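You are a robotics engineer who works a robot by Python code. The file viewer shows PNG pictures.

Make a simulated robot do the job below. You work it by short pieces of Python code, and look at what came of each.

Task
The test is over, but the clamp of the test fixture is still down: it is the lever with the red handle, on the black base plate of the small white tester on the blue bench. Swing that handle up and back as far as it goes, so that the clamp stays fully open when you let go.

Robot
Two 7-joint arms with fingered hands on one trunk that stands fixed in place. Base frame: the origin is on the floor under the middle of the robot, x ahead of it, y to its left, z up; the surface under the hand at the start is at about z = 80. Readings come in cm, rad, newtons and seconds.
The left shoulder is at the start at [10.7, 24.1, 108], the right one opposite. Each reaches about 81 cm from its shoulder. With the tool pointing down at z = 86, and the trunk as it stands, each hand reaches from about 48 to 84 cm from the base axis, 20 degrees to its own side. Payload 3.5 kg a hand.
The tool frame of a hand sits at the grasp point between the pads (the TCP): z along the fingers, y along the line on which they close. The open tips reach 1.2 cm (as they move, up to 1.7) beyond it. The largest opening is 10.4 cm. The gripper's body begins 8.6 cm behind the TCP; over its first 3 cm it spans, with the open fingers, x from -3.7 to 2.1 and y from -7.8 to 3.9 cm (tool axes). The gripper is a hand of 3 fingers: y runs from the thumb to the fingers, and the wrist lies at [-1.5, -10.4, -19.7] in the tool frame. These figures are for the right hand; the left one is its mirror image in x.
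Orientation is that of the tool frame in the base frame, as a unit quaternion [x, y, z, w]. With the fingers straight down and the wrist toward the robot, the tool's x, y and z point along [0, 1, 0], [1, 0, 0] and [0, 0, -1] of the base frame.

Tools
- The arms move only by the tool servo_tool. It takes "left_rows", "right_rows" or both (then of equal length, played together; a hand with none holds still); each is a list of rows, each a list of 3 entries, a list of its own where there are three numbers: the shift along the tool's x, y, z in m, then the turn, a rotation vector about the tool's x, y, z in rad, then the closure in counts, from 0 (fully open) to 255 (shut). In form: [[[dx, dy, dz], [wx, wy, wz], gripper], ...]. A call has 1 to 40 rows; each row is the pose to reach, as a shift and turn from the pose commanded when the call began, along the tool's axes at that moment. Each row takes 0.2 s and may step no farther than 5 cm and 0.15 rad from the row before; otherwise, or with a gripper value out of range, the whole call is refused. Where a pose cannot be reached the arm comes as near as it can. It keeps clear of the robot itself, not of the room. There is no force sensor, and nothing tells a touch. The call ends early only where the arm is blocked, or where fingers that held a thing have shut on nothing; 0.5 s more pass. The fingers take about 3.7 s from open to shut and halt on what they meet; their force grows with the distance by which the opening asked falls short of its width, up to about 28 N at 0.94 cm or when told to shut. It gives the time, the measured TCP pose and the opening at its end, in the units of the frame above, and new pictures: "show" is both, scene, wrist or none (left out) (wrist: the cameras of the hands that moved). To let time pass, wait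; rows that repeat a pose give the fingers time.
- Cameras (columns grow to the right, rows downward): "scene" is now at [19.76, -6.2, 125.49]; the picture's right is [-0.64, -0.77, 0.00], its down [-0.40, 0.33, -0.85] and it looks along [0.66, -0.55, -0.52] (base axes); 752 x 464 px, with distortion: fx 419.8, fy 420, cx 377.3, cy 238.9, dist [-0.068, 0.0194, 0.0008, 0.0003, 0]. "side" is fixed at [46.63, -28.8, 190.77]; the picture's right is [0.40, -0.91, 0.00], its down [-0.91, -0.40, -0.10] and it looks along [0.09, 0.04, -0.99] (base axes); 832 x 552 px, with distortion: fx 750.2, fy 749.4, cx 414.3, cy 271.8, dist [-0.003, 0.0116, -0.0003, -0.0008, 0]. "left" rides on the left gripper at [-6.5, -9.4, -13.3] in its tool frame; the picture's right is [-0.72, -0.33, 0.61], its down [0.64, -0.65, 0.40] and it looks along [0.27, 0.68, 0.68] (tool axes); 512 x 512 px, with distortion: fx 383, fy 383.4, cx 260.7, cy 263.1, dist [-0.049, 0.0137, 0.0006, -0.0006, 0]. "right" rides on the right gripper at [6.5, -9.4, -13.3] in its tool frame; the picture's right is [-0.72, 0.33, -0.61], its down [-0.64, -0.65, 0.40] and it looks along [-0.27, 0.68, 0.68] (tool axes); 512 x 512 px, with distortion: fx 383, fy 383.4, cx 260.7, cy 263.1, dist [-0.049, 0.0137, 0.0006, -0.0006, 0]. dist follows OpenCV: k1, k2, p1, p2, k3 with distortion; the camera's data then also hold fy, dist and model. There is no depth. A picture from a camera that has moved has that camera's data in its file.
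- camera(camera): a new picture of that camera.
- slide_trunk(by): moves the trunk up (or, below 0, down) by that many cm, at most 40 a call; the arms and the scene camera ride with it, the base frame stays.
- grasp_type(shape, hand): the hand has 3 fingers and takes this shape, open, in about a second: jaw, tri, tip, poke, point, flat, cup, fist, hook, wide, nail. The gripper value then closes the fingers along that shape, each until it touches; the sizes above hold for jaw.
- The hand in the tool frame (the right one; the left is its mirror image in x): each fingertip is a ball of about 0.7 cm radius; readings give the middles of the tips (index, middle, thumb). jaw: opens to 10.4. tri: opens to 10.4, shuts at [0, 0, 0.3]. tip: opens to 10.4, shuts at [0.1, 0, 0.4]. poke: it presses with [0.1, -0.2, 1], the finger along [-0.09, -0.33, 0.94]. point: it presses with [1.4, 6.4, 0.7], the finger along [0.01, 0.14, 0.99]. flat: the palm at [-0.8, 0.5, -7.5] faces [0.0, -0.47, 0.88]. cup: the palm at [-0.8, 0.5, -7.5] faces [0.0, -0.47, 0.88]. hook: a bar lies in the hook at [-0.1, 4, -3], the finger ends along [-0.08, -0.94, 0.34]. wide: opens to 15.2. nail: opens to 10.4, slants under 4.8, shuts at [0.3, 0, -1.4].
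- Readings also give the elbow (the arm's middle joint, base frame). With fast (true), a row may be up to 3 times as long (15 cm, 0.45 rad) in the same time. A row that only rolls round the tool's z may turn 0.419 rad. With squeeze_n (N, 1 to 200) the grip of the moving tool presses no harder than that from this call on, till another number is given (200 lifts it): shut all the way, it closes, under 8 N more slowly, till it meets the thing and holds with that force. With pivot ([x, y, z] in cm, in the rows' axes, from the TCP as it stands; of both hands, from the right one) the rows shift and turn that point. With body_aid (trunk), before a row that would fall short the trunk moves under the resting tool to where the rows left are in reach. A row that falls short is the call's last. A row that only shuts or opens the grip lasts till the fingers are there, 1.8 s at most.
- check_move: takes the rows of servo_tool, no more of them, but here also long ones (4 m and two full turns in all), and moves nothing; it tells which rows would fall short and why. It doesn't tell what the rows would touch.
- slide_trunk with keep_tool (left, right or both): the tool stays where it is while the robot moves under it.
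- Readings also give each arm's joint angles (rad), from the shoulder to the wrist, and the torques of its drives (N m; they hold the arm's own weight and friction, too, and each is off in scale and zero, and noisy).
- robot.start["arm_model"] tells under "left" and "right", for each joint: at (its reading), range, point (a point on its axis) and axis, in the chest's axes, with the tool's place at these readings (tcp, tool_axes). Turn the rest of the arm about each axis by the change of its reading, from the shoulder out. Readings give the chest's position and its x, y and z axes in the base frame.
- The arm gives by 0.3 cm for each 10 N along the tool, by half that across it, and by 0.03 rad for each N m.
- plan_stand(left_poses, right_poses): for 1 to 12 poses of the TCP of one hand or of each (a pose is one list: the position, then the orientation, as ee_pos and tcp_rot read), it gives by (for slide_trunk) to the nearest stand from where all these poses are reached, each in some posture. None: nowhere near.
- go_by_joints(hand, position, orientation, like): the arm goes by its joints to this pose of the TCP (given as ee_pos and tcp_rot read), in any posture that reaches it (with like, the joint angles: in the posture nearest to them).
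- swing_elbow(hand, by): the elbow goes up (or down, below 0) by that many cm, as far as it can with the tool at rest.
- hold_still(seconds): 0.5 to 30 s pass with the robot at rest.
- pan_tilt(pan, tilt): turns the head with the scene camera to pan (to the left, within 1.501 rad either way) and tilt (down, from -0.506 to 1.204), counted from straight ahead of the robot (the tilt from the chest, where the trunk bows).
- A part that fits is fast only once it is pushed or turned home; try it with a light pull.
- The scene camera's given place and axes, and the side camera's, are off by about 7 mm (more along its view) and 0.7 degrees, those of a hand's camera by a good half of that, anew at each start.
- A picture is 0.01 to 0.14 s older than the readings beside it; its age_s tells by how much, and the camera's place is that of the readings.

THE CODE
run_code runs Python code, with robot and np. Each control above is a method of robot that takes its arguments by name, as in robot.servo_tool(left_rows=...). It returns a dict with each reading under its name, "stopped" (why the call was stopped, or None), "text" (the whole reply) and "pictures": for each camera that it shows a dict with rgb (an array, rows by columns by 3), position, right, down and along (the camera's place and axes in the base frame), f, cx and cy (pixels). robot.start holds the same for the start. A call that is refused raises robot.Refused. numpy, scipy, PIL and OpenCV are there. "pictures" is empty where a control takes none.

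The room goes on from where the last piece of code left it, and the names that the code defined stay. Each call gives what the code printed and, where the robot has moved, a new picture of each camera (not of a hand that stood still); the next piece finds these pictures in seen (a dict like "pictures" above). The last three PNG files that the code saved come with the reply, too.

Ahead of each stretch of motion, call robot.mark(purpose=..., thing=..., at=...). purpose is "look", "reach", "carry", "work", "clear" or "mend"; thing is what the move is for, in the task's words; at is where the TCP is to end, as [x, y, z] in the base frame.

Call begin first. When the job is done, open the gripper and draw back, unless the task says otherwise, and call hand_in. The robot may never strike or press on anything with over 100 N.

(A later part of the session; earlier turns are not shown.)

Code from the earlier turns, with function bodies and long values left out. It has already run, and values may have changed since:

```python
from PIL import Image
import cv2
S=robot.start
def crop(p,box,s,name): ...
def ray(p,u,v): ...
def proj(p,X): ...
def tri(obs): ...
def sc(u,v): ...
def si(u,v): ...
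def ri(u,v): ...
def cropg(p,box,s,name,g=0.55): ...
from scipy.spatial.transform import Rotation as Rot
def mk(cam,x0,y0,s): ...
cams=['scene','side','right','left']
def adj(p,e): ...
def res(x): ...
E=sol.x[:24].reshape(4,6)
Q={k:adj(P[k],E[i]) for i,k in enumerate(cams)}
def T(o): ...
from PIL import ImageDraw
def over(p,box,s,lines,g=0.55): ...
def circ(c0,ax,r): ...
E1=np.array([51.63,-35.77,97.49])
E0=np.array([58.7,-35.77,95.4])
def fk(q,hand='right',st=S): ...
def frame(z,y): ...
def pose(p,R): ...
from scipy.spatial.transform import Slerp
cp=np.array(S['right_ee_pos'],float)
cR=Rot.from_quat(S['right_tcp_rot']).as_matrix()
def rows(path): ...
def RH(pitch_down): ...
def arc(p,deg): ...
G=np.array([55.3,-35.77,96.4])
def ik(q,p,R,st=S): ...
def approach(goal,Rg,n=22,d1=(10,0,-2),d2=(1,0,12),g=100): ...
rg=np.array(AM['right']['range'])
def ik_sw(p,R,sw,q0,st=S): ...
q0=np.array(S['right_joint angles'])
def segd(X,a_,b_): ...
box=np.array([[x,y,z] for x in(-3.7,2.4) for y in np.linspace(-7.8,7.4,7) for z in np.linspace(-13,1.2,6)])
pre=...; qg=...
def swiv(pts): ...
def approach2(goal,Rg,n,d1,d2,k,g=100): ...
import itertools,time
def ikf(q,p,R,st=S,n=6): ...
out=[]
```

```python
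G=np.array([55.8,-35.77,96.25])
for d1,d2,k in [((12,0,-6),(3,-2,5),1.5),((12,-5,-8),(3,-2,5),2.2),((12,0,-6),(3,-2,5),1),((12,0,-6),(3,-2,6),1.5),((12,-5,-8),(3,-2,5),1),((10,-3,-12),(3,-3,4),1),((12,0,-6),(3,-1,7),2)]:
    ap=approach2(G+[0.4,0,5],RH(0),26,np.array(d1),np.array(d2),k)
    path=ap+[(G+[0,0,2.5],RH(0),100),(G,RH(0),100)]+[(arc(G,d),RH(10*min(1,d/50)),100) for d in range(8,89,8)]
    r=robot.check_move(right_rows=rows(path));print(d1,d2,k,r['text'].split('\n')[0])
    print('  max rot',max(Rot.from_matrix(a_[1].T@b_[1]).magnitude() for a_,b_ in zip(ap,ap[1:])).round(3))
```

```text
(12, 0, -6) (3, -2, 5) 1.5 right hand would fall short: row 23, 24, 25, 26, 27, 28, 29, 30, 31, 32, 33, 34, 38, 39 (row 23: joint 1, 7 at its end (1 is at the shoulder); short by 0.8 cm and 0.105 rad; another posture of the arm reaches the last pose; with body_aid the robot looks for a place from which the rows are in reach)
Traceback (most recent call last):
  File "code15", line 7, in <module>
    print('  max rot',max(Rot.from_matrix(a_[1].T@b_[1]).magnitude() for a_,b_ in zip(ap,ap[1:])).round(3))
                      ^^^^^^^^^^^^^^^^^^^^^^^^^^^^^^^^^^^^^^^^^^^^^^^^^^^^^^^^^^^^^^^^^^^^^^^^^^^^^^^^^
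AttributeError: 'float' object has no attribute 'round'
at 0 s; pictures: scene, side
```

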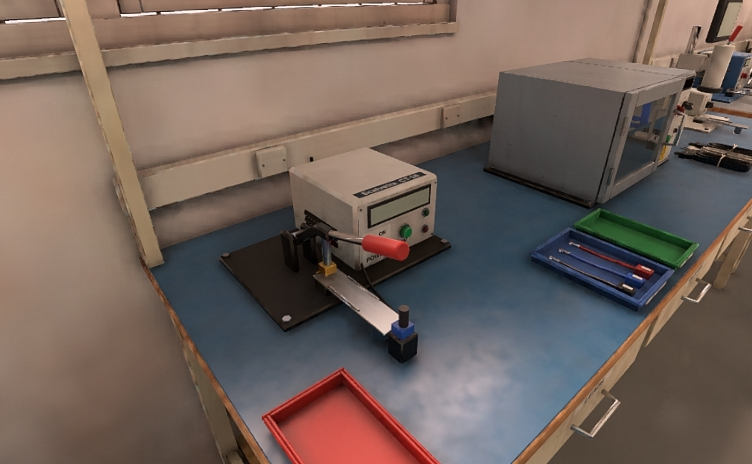

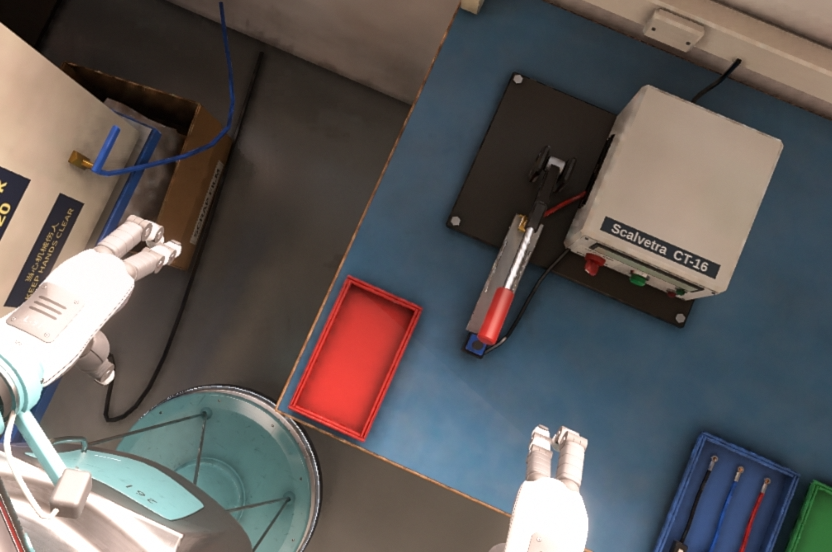

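```python
for d1,d2,k in [((12,-5,-8),(3,-2,5),2.2),((12,-5,-8),(3,-2,5),1),((10,-3,-12),(3,-3,4),1),((10,-6,-14),(3,-5,3),1),((10,-6,-14),(3,-5,3),1.6),((8,-8,-16),(2,-8,1),1),((8,-8,-16),(2,-8,1),1.6),((8,-12,-16),(2,-12,0),1.6)]:
    ap=approach2(G+[0.4,0,6],RH(0),26,np.array(d1),np.array(d2),k)
    path=ap+[(G+[0,0,3],RH(0),100),(G,RH(0),100)]+[(arc(G,d),RH(10*min(1,d/50)),100) for d in range(8,89,8)]
    r=robot.check_move(right_rows=rows(path));print(d1,d2,k,r['text'].split('\n')[0])
```

```text
(12, -5, -8) (3, -2, 5) 2.2 right hand would fall short: row 24, 25, 26, 27, 28, 29, 30, 31, 32, 33, 34, 38, 39 (row 24: joint 1, 7 at its end (1 is at the shoulder); short by 0.7 cm and 0.122 rad; another posture of the arm reaches the last pose; with body_aid the robot looks for a place from which the rows are in reach)
(12, -5, -8) (3, -2, 5) 1 every row is in reach
(10, -3, -12) (3, -3, 4) 1 every row is in reach
(10, -6, -14) (3, -5, 3) 1 every row is in reach
(10, -6, -14) (3, -5, 3) 1.6 every row is in reach
(8, -8, -16) (2, -8, 1) 1 every row is in reach
(8, -8, -16) (2, -8, 1) 1.6 every row is in reach
(8, -12, -16) (2, -12, 0) 1.6 every row is in reach
at 0 s; pictures: scene, side
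```

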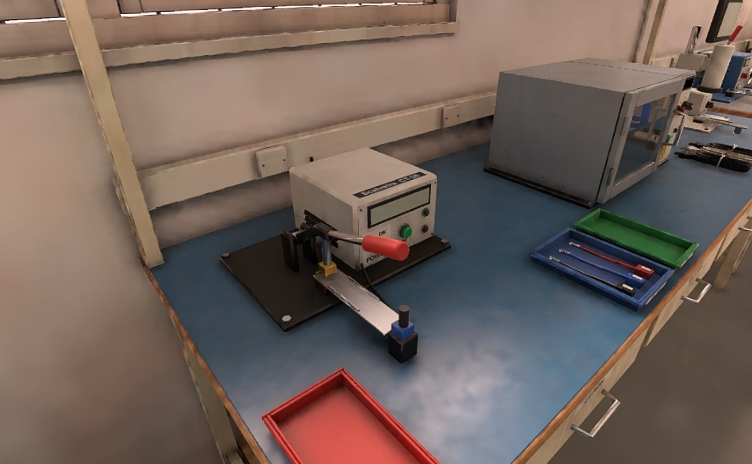

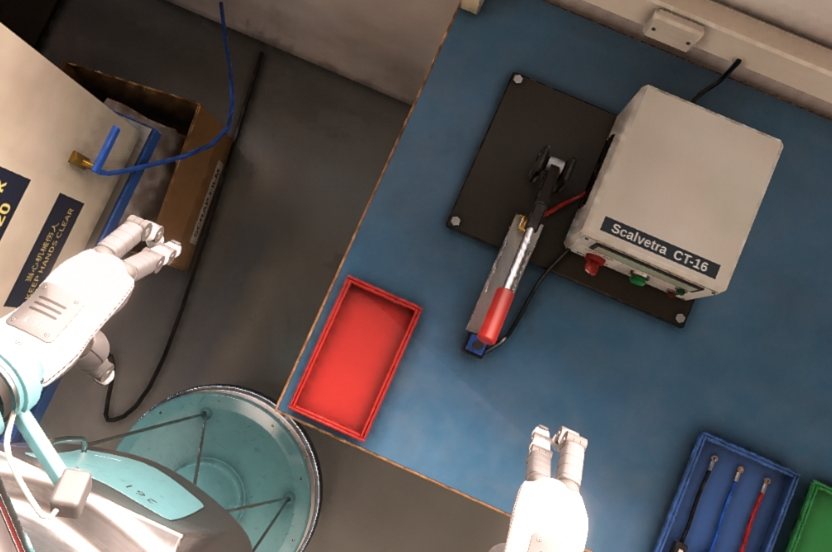

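```python
last=S
def go(path,**kw):
    global cp,cR,last
    r=robot.servo_tool(right_rows=rows(path),**kw);last=r
    mp=np.array(r['right_ee_pos']);mR=Rot.from_quat(r['right_tcp_rot']).as_matrix()
    print('stopped',r['stopped'],'| pos',mp,'err',(mp-path[-1][0]).round(2),'rot err',Rot.from_matrix(mR@path[-1][1].T).as_rotvec().round(3))
    for k in('time','right_width','right_fingertips','right_joint angles','right_joint torques','right_elbow','chest position'):print('  ',k,r[k])
    if r['stopped'] is None: cp,cR=np.array(path[-1][0]),path[-1][1]
    else: print(r['text']);cp,cR=mp,mR
    return r
pre=G+[0.3,0,5.5]
ap=approach2(pre,RH(0),24,np.array((11,-4,-10)),np.array((3,-2.7,4.5)),1,g=95)
print('clear',min(segd(p+box@R.T,E0,E1).min()-1.2 for p,R,g in ap))
path=ap+[(G+[0,0,3],RH(0),100),(G,RH(0),100)]+[(arc(G,d),RH(10*min(1,d/50)),100) for d in range(8,89,8)]
t=robot.check_move(right_rows=rows(path))['text'];print(t)
if 'every row is in reach' in t:
    robot.mark(purpose='reach',thing='red handle of the clamp',at=list(map(float,G)))
    r=go(ap)
```

```text
clear -0.6052731719520265
every row is in reach
right fingertips at the last pose, as now bent (base frame): [[87.3, -41.7, 110.8], [87.1, -41.8, 109.1], [87.1, -30.0, 110.2]]
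stopped None | pos [ 56.22 -35.73 101.65] err [ 0.12  0.04 -0.1 ] rot err [ 0.     0.003 -0.003]
   time 5.2
   right_width 6.73
   right_fingertips [[0.52, 4.07, 0.47], [-1.16, 4.01, 0.39], [0.02, -3.99, 0.26]]
   right_joint angles [0.431, 0.386, -0.148, 2.382, -0.679, -1.351, 2.269]
   right_joint torques [7.78, 2.45, 1.46, 3.69, -0.68, 0.9, 0.05]
   right_elbow [18.79, -35.17, 80.99]
   chest position [8.73, -0.02, 108.56]
at 5 s; pictures: scene, right, side
```

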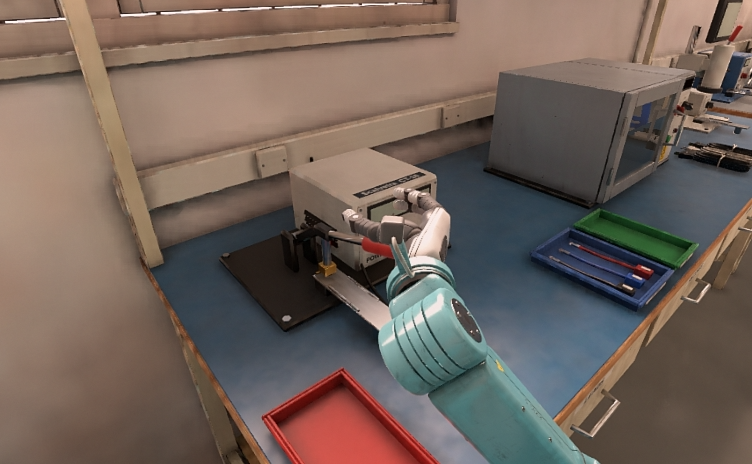

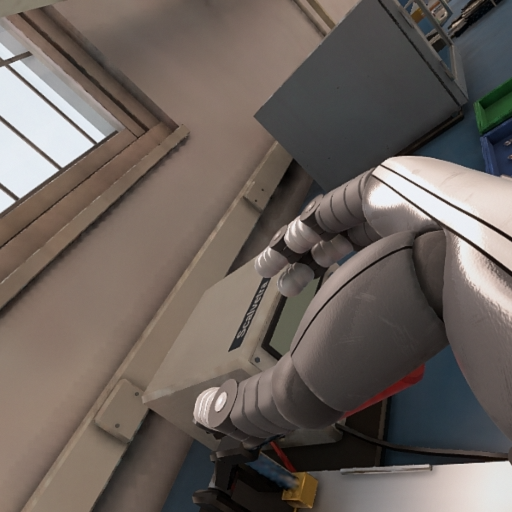

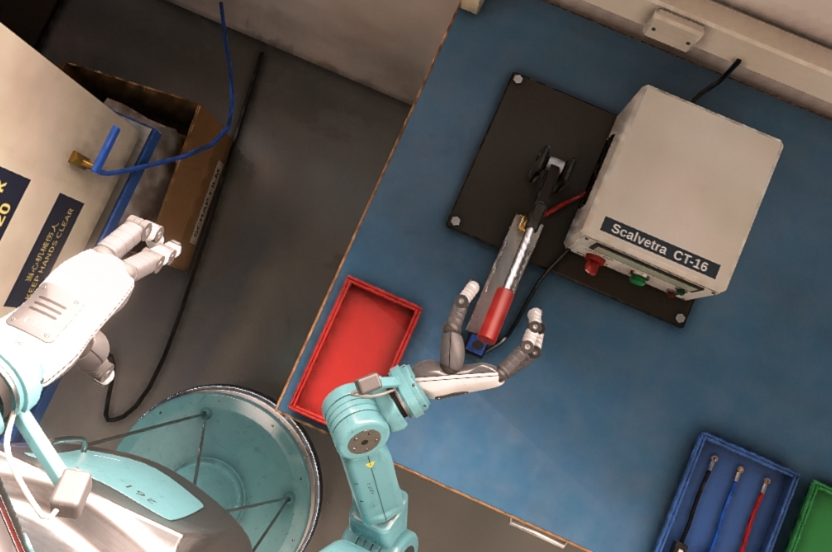

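```python
def tips(r):
    return np.array(r['right_ee_pos'])+Rot.from_quat(r['right_tcp_rot']).apply(r['right_fingertips'])
def cur(k,pics=None):
    pics=pics or seen
    return adj(pics[k],E[cams.index(k)])
def ball(p,X,r_): return circ(X,np.array(X)-p['position'],r_)
W=Image.new('RGB',(1680,840))
for i,(k,bx) in enumerate([('scene',(325,165,445,285)),('side',(435,260,555,380))]):
    p=cur(k);ls=[(ball(p,X,.7),'blue') for X in tips(last)]+[(circ(E1,E1-E0,1.2),'lime'),(circ(E0,E1-E0,1.2),'lime')]
    W.paste(over(p,bx,7,ls,0.9),(840*i,0))
W.save('a.png')
def onz(p,u,v,z):
    o,d=ray(p,u,v);return (o+d*(z-o[2])/d[2]).round(1)
print([onz(Q['side'],u,v,80) for u,v in[(277,409),(400,467),(505,514)]],[onz(Q['scene'],u,v,80) for u,v in[(523,463),(600,378)]])
```

```text
[array([ 31.1, -13.3,  80. ]), array([ 30.7, -33. ,  80. ]), array([ 30.7, -49.5,  80. ])] [array([ 30.2, -34.9,  80. ]), array([ 30.2, -53.1,  80. ])]
at 5 s; pictures: a.png
```

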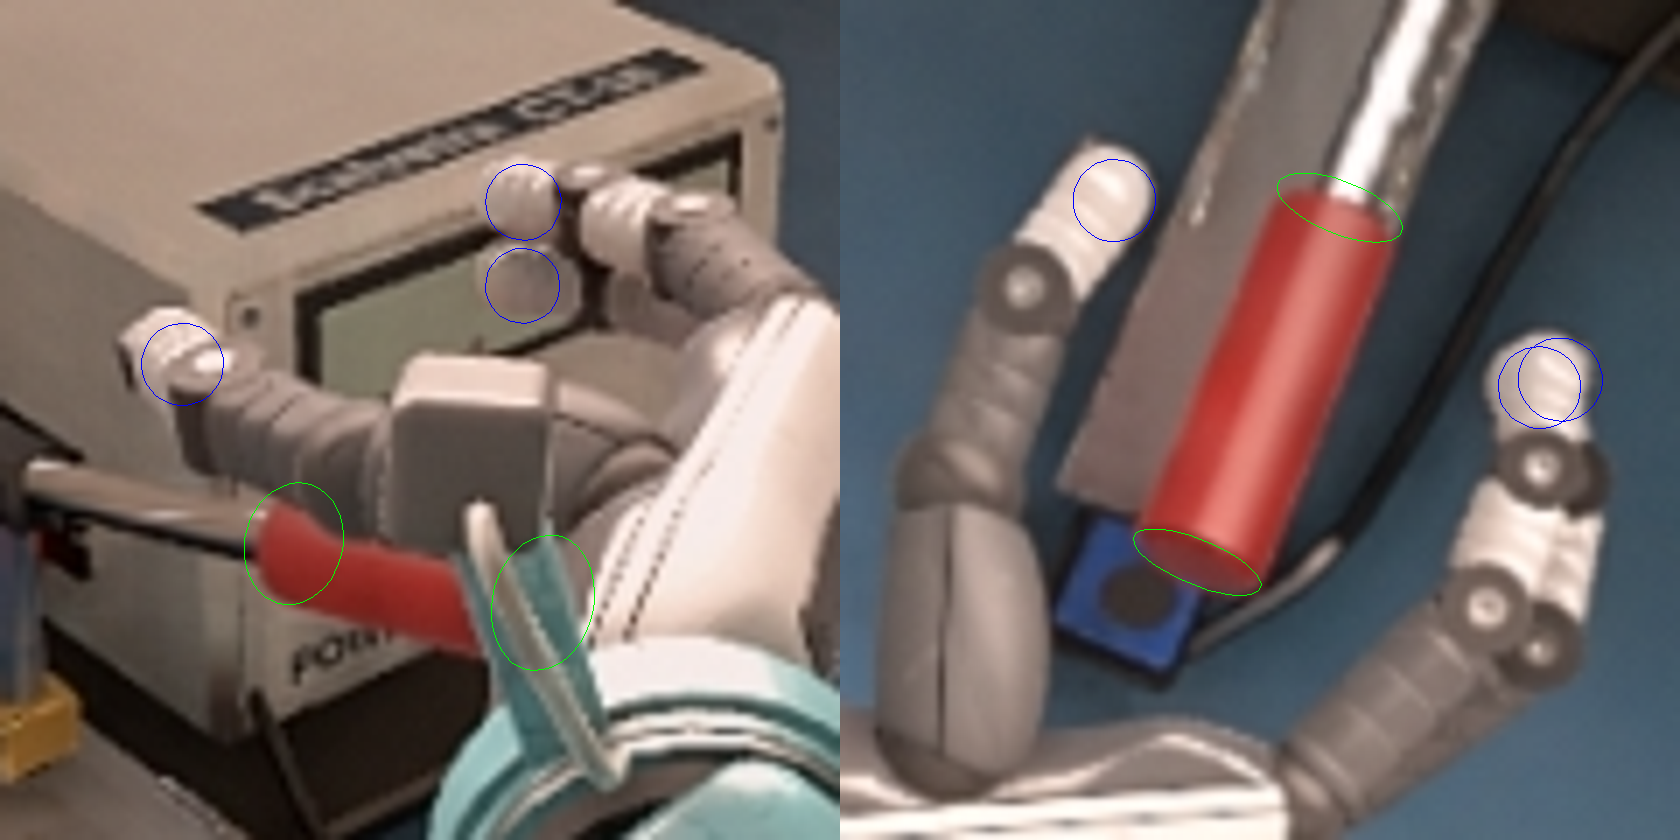

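```python
H=np.array([78.5,-35.83,87.25])
G=np.array([55.15,-35.83,96.5])
robot.mark(purpose='reach',thing='red handle of the clamp',at=list(map(float,G)))
r=robot.swing_elbow(hand='right',by=5);last=r
print(r['stopped'],r['right_elbow'],r['right_joint angles'],r['right_ee_pos'])
off=np.array([-0.15,0,0.35]);C0=G+RH(0)@off
def AP(d,pd=None,g=255):
    pd=10*min(1,d/50) if pd is None else pd
    R=RH(pd);return (arc(C0,d)-R@off,R,g)
dn=[(cp+(G-cp)*s,RH(0),g) for s,g in[(.15,103),(.4,113),(.68,123),(.9,133),(1,143)]]
t=robot.check_move(right_rows=rows(dn+[AP(d) for d in range(4,89,4)]))['text'];print(t)
if 'every row is in reach' in t:
    r=go(dn+[(G,RH(0),255)],show='none')
```

```text
None [19.77, -43.07, 86.31] [0.532, 0.716, -0.372, 2.381, -0.6, -1.566, 2.562] [56.23, -35.77, 101.66]
every row is in reach
right fingertips at the last pose, as now bent (base frame): [[87.1, -39.9, 111.2], [86.8, -39.9, 109.5], [86.9, -31.9, 110.6]]
stopped None | pos [ 55.22 -35.89  96.45] err [ 0.07 -0.06 -0.05] rot err [-0.001  0.003 -0.001]
   time 9.7
   right_width 1.46
   right_fingertips [[0.85, 1.18, 0.25], [-1.09, 1.58, 0.38], [0.01, -1.48, 0.36]]
   right_joint angles [0.361, 0.705, -0.379, 2.337, -0.73, -1.466, 2.695]
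   right_joint torques [6.44, 4.15, 2.71, 3.43, -0.72, -0.09, 0.06]
   right_elbow [16.1, -42.88, 84.95]
   chest position [8.75, -0.01, 108.54]
at 10 s; pictures: scene, right, side
```

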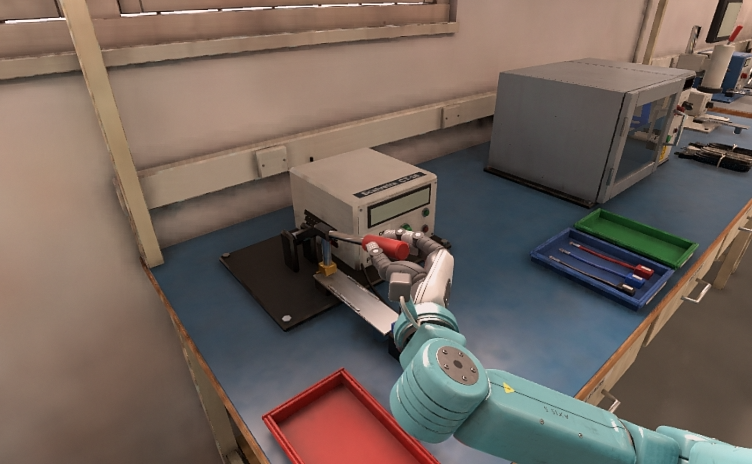

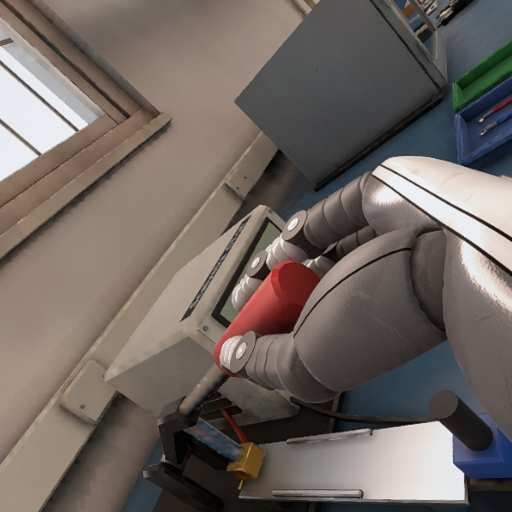

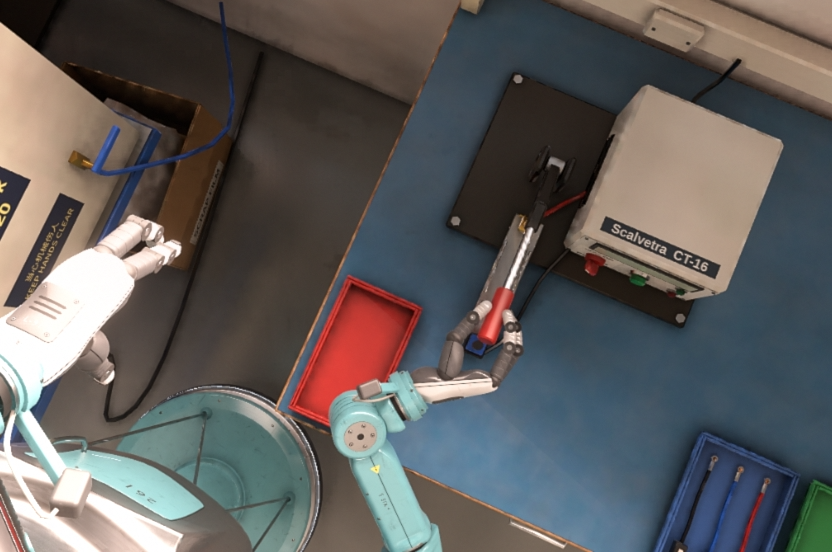

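```python
def look(deg,name='a.png',r=None):
    r=r or last
    W=Image.new('RGB',(1800,600));c_=arc((E0+E1)/2,deg)
    for i,(k,h,s) in enumerate([('scene',50,6),('side',60,5),('right',100,3)]):
        p=cur(k) if k!='right' else seen[k]
        u,v=proj(p,c_)[0].astype(int)
        e0,e1=arc(E0,deg),arc(E1,deg)
        ls=[(circ(e1,e1-e0,1.2),'lime'),(circ(e0,e1-e0,1.2),'lime'),([e0,arc([67.99,-35.8,92.54],deg)],'cyan')]
        W.paste(over(p,(u-h,v-h,u+h,v+h),s,ls,0.9),(600*i,0))
    W.save(name)
look(0)
```

```text
at 10 s; pictures: a.png
```

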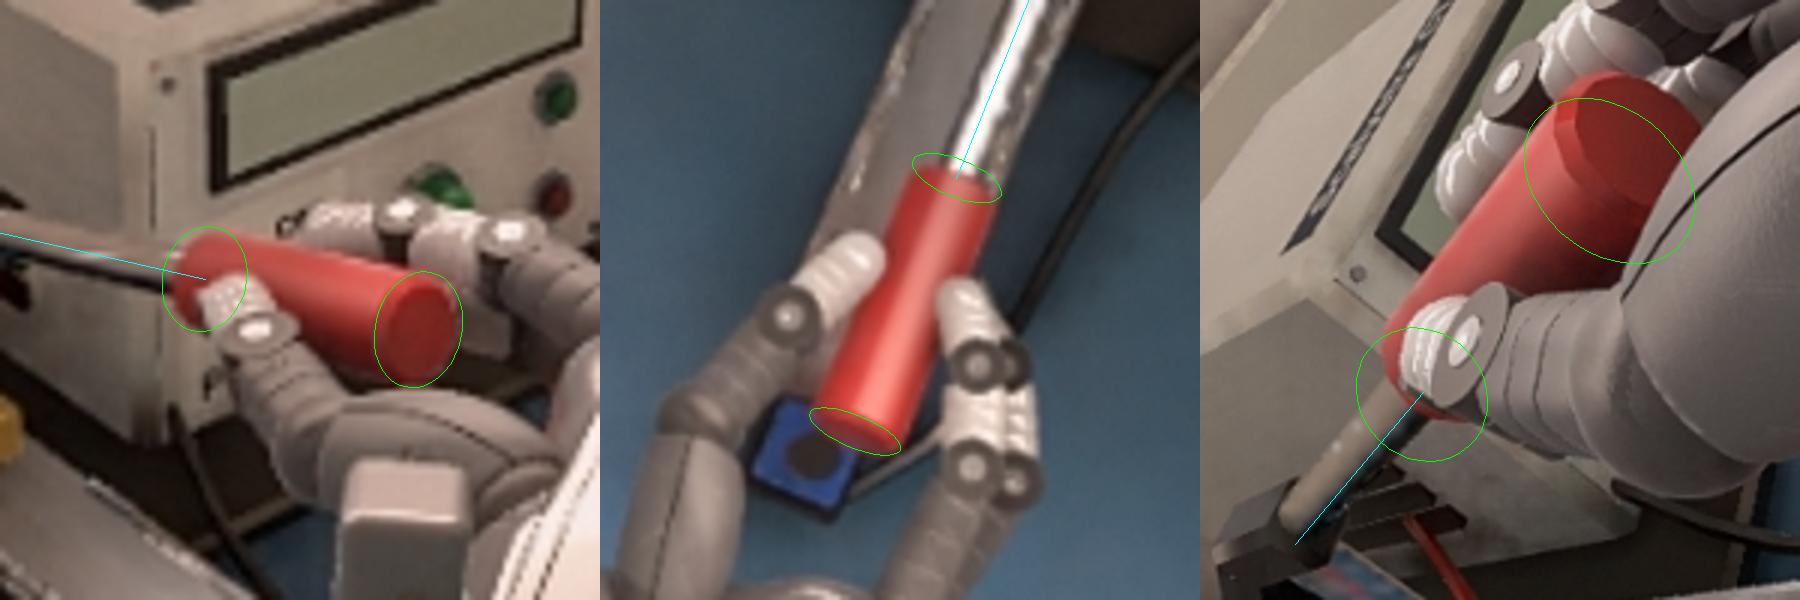

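```python
def AP(d,pd=None,g=255):
    pd=14*np.tanh(d/16) if pd is None else pd
    R=RH(pd);return (arc(C0,d)-R@off,R,g)
t=robot.check_move(right_rows=rows([AP(d) for d in range(3,88,3)]))['text'];print(t)
robot.mark(purpose='work',thing='red handle of the clamp',at=list(map(float,AP(85)[0])))
r=go([AP(d) for d in (1,3,5.5,8.5,12,15.5,19,22.5,25.5,28,30)])
```

```text
every row is in reach
right fingertips at the last pose, as now bent (base frame): [[86.7, -37.0, 111.6], [86.3, -37.5, 109.7], [86.5, -34.4, 110.8]]
stopped stopped in row 5 (right hand): the held thing left the tool; the commanded pose is now the measured one | pos [ 57.29 -35.87 100.52] err [-5.54 -0.04 -6.34] rot err [ 0.    -0.096  0.   ]
   time 11.0
   right_width 0.34
   right_fingertips [[0.51, 0.86, 0.34], [-1.16, 0.15, 0.1], [0.22, -0.12, -0.02]]
   right_joint angles [0.593, 0.684, -0.346, 2.354, -0.475, -1.63, 2.419]
   right_joint torques [9.06, 3.72, 2.82, 3.22, -0.7, 0.58, 0.01]
   right_elbow [21.58, -42.24, 86.47]
   chest position [8.73, -0.01, 108.56]
time: 11.0
left_ee_pos: [40.52, -5.68, 128.14]
left_tcp_rot: [0.707, 0.708, 0.0, -0.001]
left_width: 10.35
left_shape: jaw
left_fingertips: [[-0.65, 5.8, 0.28], [1.11, 5.95, 0.43], [0.03, -5.93, 0.19]]
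left_joint angles: [2.702, -0.087, -1.173, 1.1, 1.623, -2.011, 1.246]
left_joint torques: [8.6, 5.78, 3.22, -2.07, -0.48, 0.1, 0.01]
left_elbow: [29.04, 18.84, 131.97]
right_ee_pos: [57.29, -35.87, 100.52]
right_tcp_rot: [0.754, 0.0, 0.657, 0.0]
right_width: 0.34
right_shape: jaw
right_fingertips: [[0.51, 0.86, 0.34], [-1.16, 0.15, 0.1], [0.22, -0.12, -0.02]]
right_joint angles: [0.593, 0.684, -0.346, 2.354, -0.475, -1.63, 2.419]
right_joint torques: [9.06, 3.72, 2.82, 3.22, -0.7, 0.58, 0.01]
right_elbow: [21.58, -42.24, 86.47]
right joints allow a turn about the tool's z of: [1.396, -6.283]
trunk travel left (down, up): [-17.9, 57.5]
chest position: [8.73, -0.01, 108.56]
chest axes: [[0.9698, -0.0001, -0.2439], [0.0, 1.0, -0.0002], [0.2439, 0.0001, 0.9698]]
head pan, tilt: [-0.695, 0.546]
stopped in row 5 (right hand): the held thing left the tool; the commanded pose is now the measured one
at 11 s; pictures: scene, right, side
```

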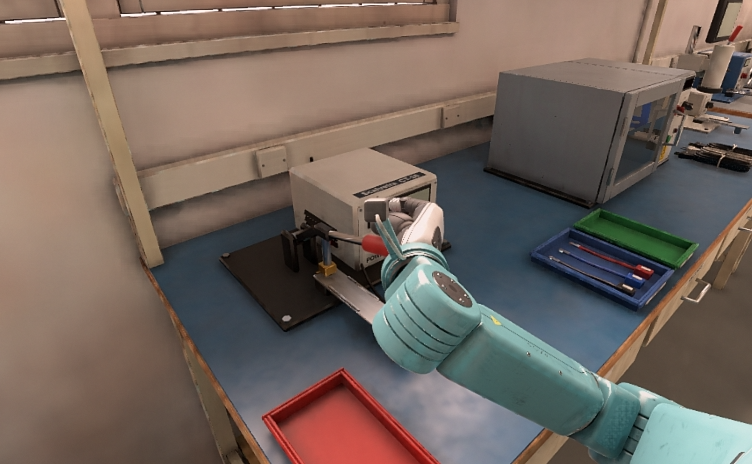

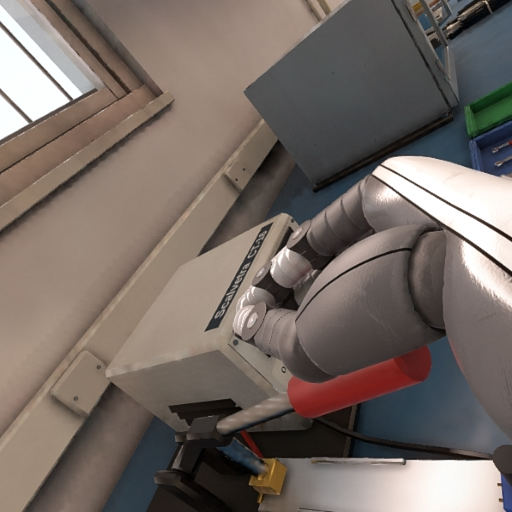

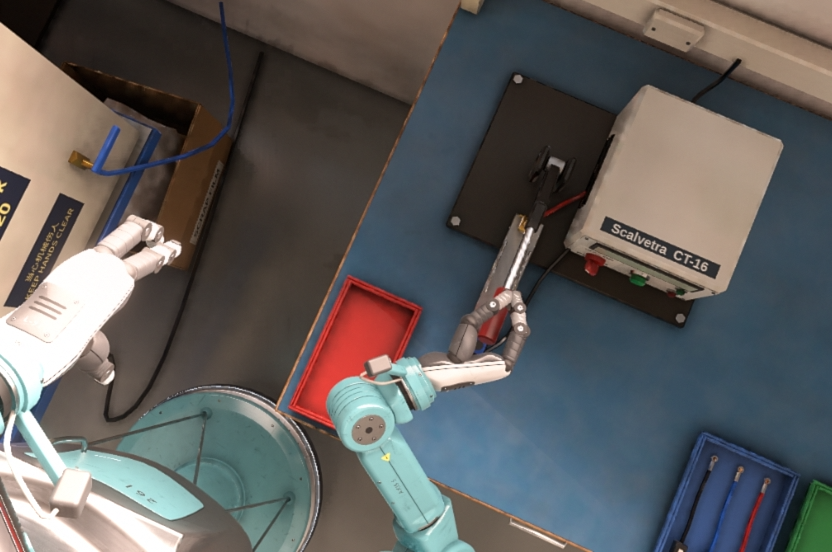

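```python
look(30)
```

```text
at 11 s; pictures: a.png
```

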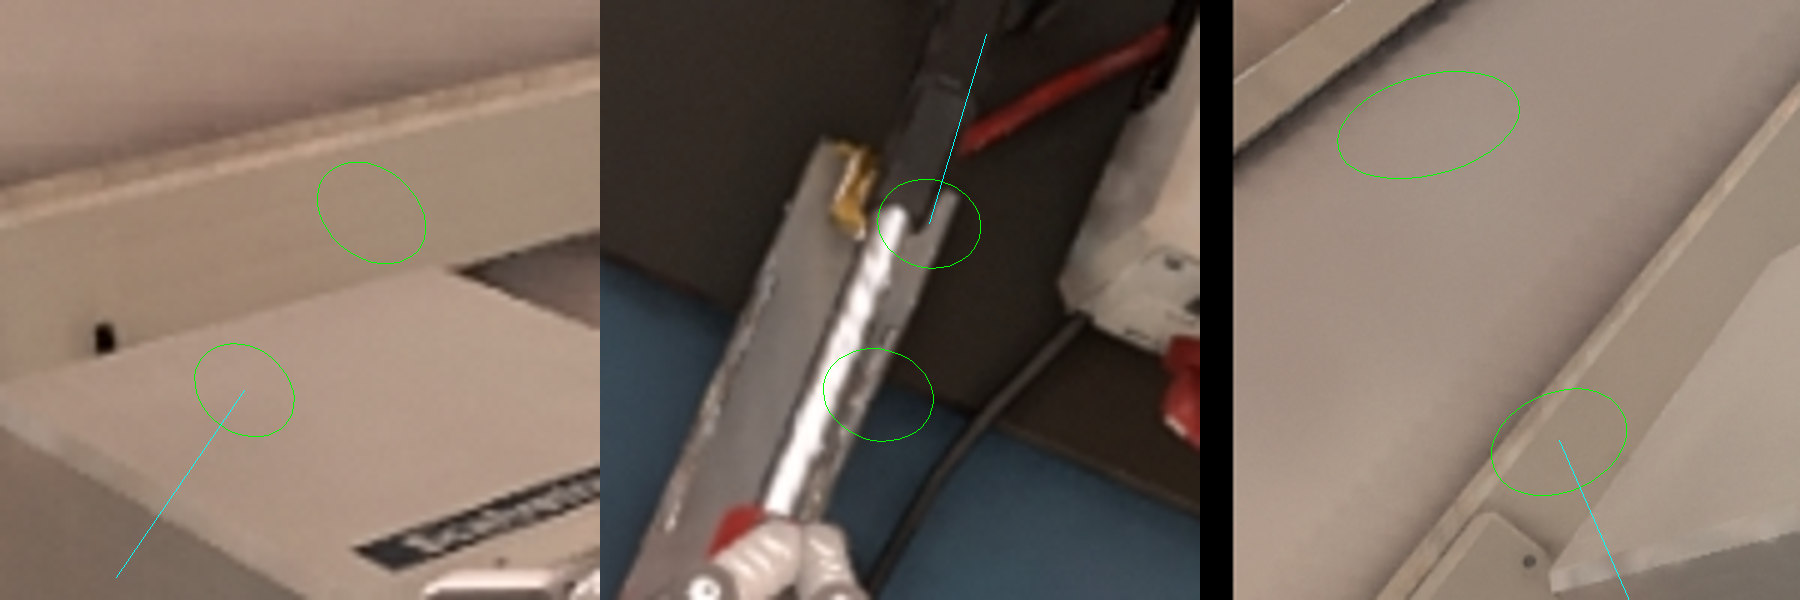

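```python
def rect(p,pos,R,ax_u,ax_v,ax_w,w,ur,vr,s=40,g=0.9):
    U,V=np.meshgrid(np.arange(ur[0],ur[1],1/s),np.arange(vr[1],vr[0],-1/s))
    X=np.zeros(U.shape+(3,));X[...,ax_u]=U;X[...,ax_v]=V;X[...,ax_w]=w(U,V) if callable(w) else w
    uv=proj(p,np.array(pos)+X.reshape(-1,3)@R.T).reshape(U.shape+(2,)).astype(np.float32)
    im=Image.fromarray(cv2.remap(p['rgb'],uv[...,0],uv[...,1],cv2.INTER_CUBIC));d=ImageDraw.Draw(im,'RGBA')
    for u in range(ur[0],ur[1]):
        d.line([((u-ur[0])*s,0),((u-ur[0])*s,im.height)],fill=(0,255,0,160 if u==0 else 60));d.text(((u-ur[0])*s+2,2),str(u),fill='yellow')
    for v in range(vr[0],vr[1]):
        d.line([(0,(vr[1]-v)*s),(im.width,(vr[1]-v)*s)],fill=(0,255,0,160 if v==0 else 60));d.text((2,(vr[1]-v)*s+2),str(v),fill='yellow')
    return im
Rm=lambda r,h='right':Rot.from_quat(r[h+'_tcp_rot']).as_matrix()
rect(cur('side'),last['right_ee_pos'],Rm(last),1,2,0,0.8,(-12,8),(-18,3),45).save('a.png')
W=Image.new('RGB',(1200,1000))
W.paste(rect(Q['side'],S['right_ee_pos'],Rm(S),0,1,2,lambda U,V:-9+0.6*V,(-6,6),(-10,10),50),(0,0))
W.paste(rect(Q['side'],S['left_ee_pos'],Rm(S,'left'),0,1,2,lambda U,V:-9+0.6*V,(-6,6),(-10,10),50),(600,0))
W.save('b.png')
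look(0,'c.png')
```

```text
at 11 s; pictures: a.png, b.png, c.png
```

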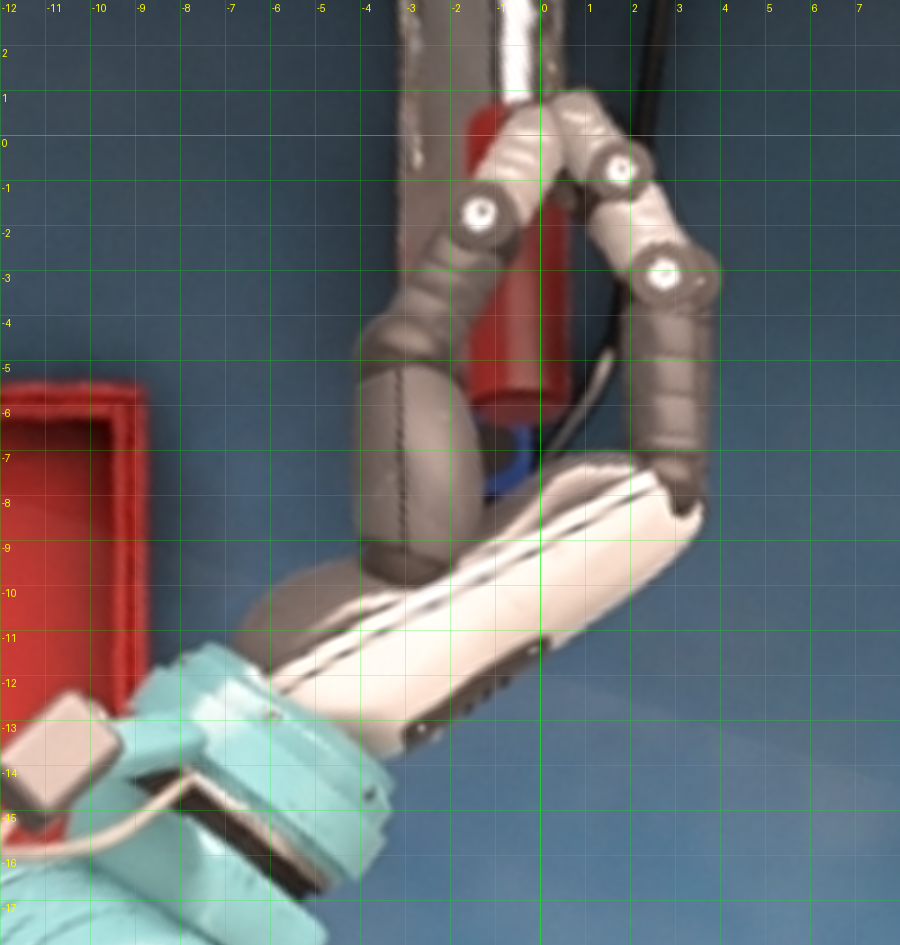

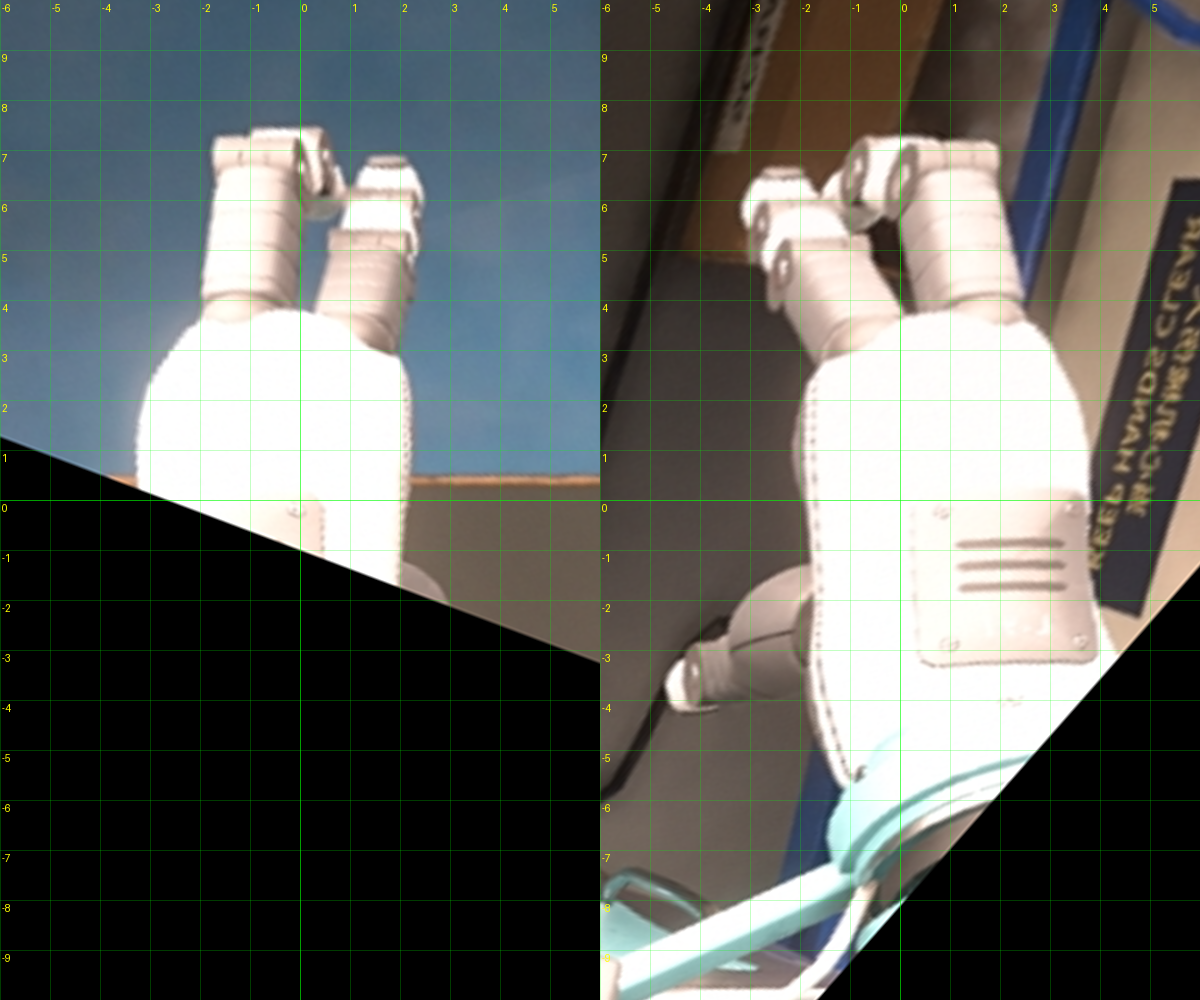

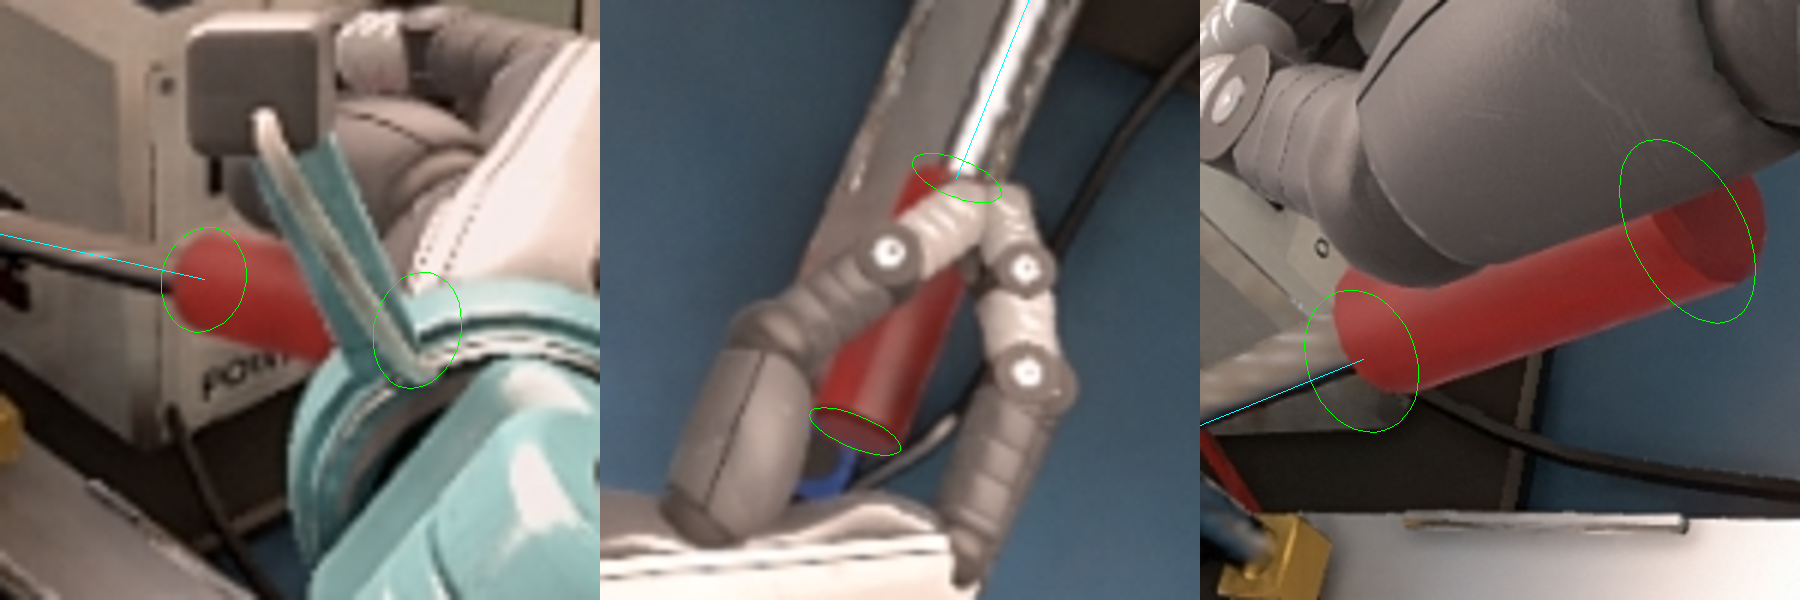

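```python
E1r=np.array([51.58,-35.83,97.49]);R16=RH(16)
def HP(z,h,y=0.2): return E1r+R16@np.array([h,-y,z])
p0=cp.copy();sl=Slerp([0,1],Rot.from_matrix([cR,R16]))
path=[(p0+(HP(5.6,3.9)-p0)*s,sl(s).as_matrix(),120) for s in np.linspace(1/9,1,9)]
path+=[(HP(z,h,y),R16,120) for z,h,y in[(5.7,3.3,.2),(5.75,2.3,.2),(5.8,1,.2),(5.8,-.4,.2),(5.8,-1.7,.25),(5.9,-2.8,.3),(6.1,-3.5,.35),(6.5,-3.85,.4)]]
Kt=np.array([0.6,0.4,-8.9])
def CP(d,pd,g,s=None,yaw=0):
    s=2.2+min(1,d/75) if s is None else s
    R=RH(pd)@Rot.from_rotvec([np.radians(yaw),0,0]).as_matrix()
    K=arc(E1r+R16@np.array([-2.7,0,s]),d)
    return (K-R@Kt,R,g)
fut=[(HP(9,-3.85,.4),R16,120)]+[CP(d,16-10*d/76,120) for d in range(0,77,4)]
t=robot.check_move(right_rows=rows(path+fut))['text'];print(t)
q=last['right_joint angles']
for i,(p,R,g) in enumerate(path+fut):
    q,e,pts=ikf(q,p,R)
    if i%3==1:print(i+1,p.round(1),q.round(2),pts[3].round(0),pts[5].round(0))
if 'every row is in reach' in robot.check_move(right_rows=rows(path+fut[:-3]))['text']:
    robot.mark(purpose='mend',thing='red handle of the clamp',at=list(map(float,CP(0,16,0)[0])))
    r=go(path)
```

```text
every row is in reach
right fingertips at the last pose, as now bent (base frame): [[88.3, -36.4, 111.7], [87.9, -35.7, 110.2], [88.0, -35.4, 111.5]]
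2 [ 57.5 -35.8 100.3] [ 0.61  0.68 -0.35  2.35 -0.45 -1.65  2.39] [ 22. -42.  86.] [ 38. -25. 102.]
5 [ 57.7 -35.7 100.1] [ 0.64  0.67 -0.35  2.34 -0.42 -1.69  2.35] [ 23. -42.  87.] [ 38. -25. 103.]
8 [ 58.  -35.7  99.8] [ 0.67  0.66 -0.36  2.33 -0.38 -1.72  2.31] [ 23. -42.  87.] [ 39. -25. 103.]
11 [ 57.7 -35.6  98.1] [ 0.63  0.67 -0.36  2.33 -0.4  -1.71  2.33] [ 22. -42.  86.] [ 38. -25. 102.]
14 [ 56.7 -35.6  94.3] [ 0.5   0.68 -0.38  2.32 -0.47 -1.64  2.43] [ 19. -42.  85.] [ 37. -25.  98.]
17 [ 56.8 -35.4  92. ] [ 0.45  0.68 -0.4   2.29 -0.52 -1.59  2.48] [ 18. -42.  85.] [ 37. -25.  96.]
20 [ 62.  -35.4  93.1] [ 0.62  0.61 -0.43  2.1  -0.49 -1.52  2.45] [ 22. -40.  85.] [ 43. -25.  97.]
23 [ 64.6 -35.4  98.2] [ 0.78  0.58 -0.42  2.05 -0.43 -1.55  2.37] [ 26. -40.  87.] [ 45. -25. 101.]
26 [ 68.1 -35.4 102.7] [ 0.95  0.53 -0.43  1.92 -0.4  -1.53  2.31] [ 30. -38.  89.] [ 48. -25. 105.]
29 [ 72.4 -35.4 106.4] [ 1.11  0.47 -0.45  1.73 -0.39 -1.45  2.29] [ 33. -37.  92.] [ 53. -25. 109.]
32 [ 77.3 -35.4 109.1] [ 1.26  0.39 -0.48  1.47 -0.41 -1.33  2.32] [ 36. -34.  95.] [ 58. -25. 111.]
35 [ 82.5 -35.4 110.7] [ 1.43  0.3  -0.51  1.12 -0.46 -1.15  2.39] [ 39. -32.  99.] [ 63. -25. 112.]
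38 [ 87.9 -35.4 111.2] [ 1.68  0.15 -0.56  0.51 -0.59 -0.86  2.62] [ 41. -27. 106.] [ 68. -25. 112.]
stopped None | pos [ 56.71 -35.54  91.9 ] err [-0.06 -0.11 -0.1 ] rot err [ 0.002 -0.003  0.001]
   time 14.8
   right_width 5.43
   right_fingertips [[0.55, 3.41, 0.36], [-1.09, 3.51, 0.36], [-0.01, -3.5, 0.31]]
   right_joint angles [0.445, 0.682, -0.398, 2.292, -0.517, -1.587, 2.489]
   right_joint torques [7.62, 3.85, 2.86, 3.95, -0.86, 0.58, 0.07]
   right_elbow [18.25, -42.27, 84.8]
   chest position [8.75, -0.03, 108.53]
at 15 s; pictures: scene, right, side
```

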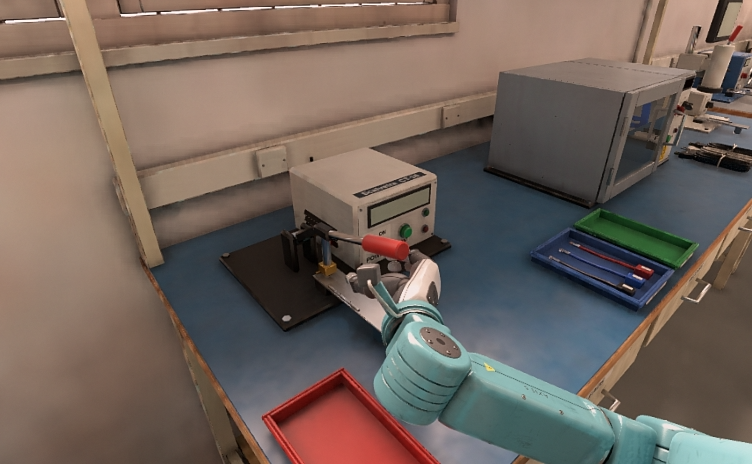

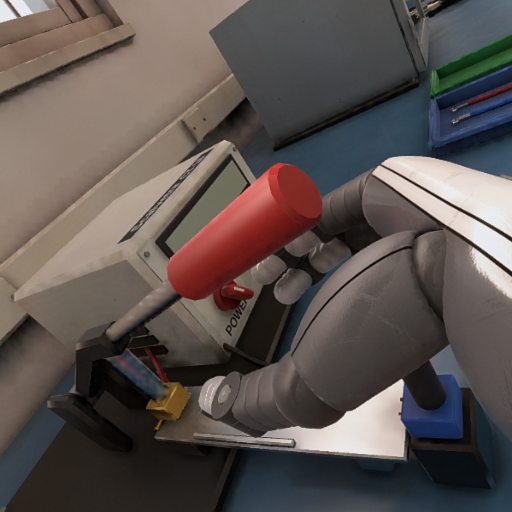

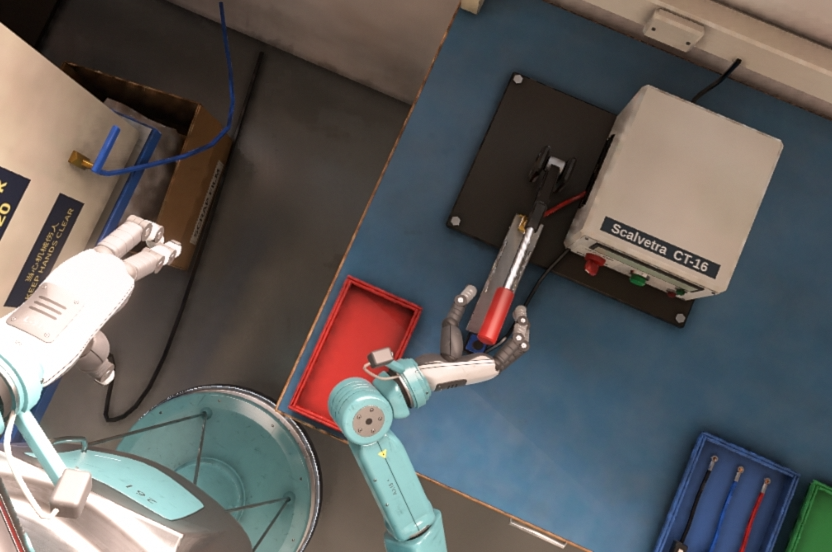

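```python
base=last
path=[(HP(z,h,.45),R16,120) for z,h in[(7.1,-3.7),(8.1,-3.7),(9.2,-3.6),(10.3,-3.5),(10.9,-3.35)]]
path+=[CP(d,16,120) for d in (0.5,1.3,2.2,3.2,4.3,5.5,7,8.6,10.3,12)]
robot.mark(purpose='work',thing='red handle of the clamp',at=list(map(float,CP(76,6,0)[0])))
r=go(path)
```

```text
stopped None | pos [ 63.39 -35.47  96.39] err [-0.11 -0.04  0.05] rot err [ 0.004 -0.003  0.001]
   time 18.2
   right_width 5.43
   right_fingertips [[0.55, 3.41, 0.36], [-1.09, 3.51, 0.36], [-0.01, -3.5, 0.31]]
   right_joint angles [0.726, 0.593, -0.417, 2.087, -0.422, -1.566, 2.37]
   right_joint torques [12.02, 2.97, 3.15, 4.22, -1.08, 0.81, -0.05]
   right_elbow [24.88, -39.95, 86.55]
   chest position [8.76, -0.03, 108.52]
at 18 s; pictures: scene, right, side
```

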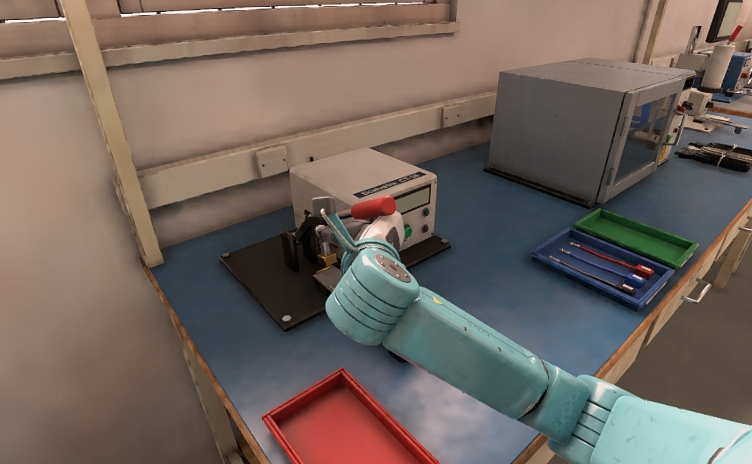

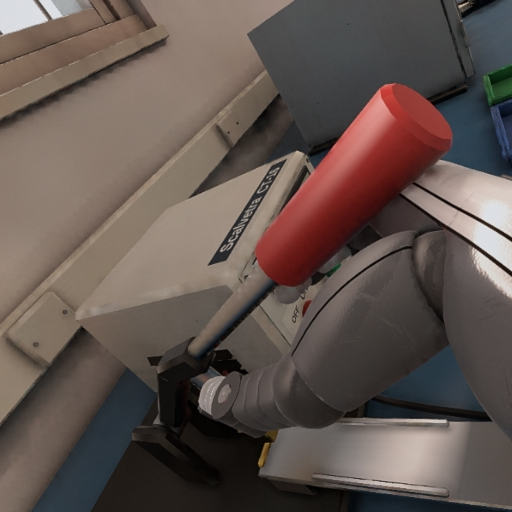

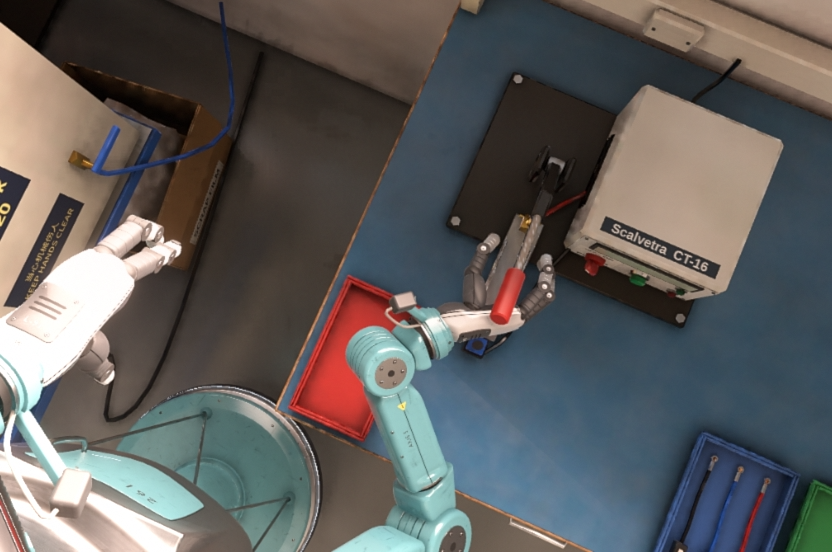

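```python
look(12)
```

```text
at 18 s; pictures: a.png
```

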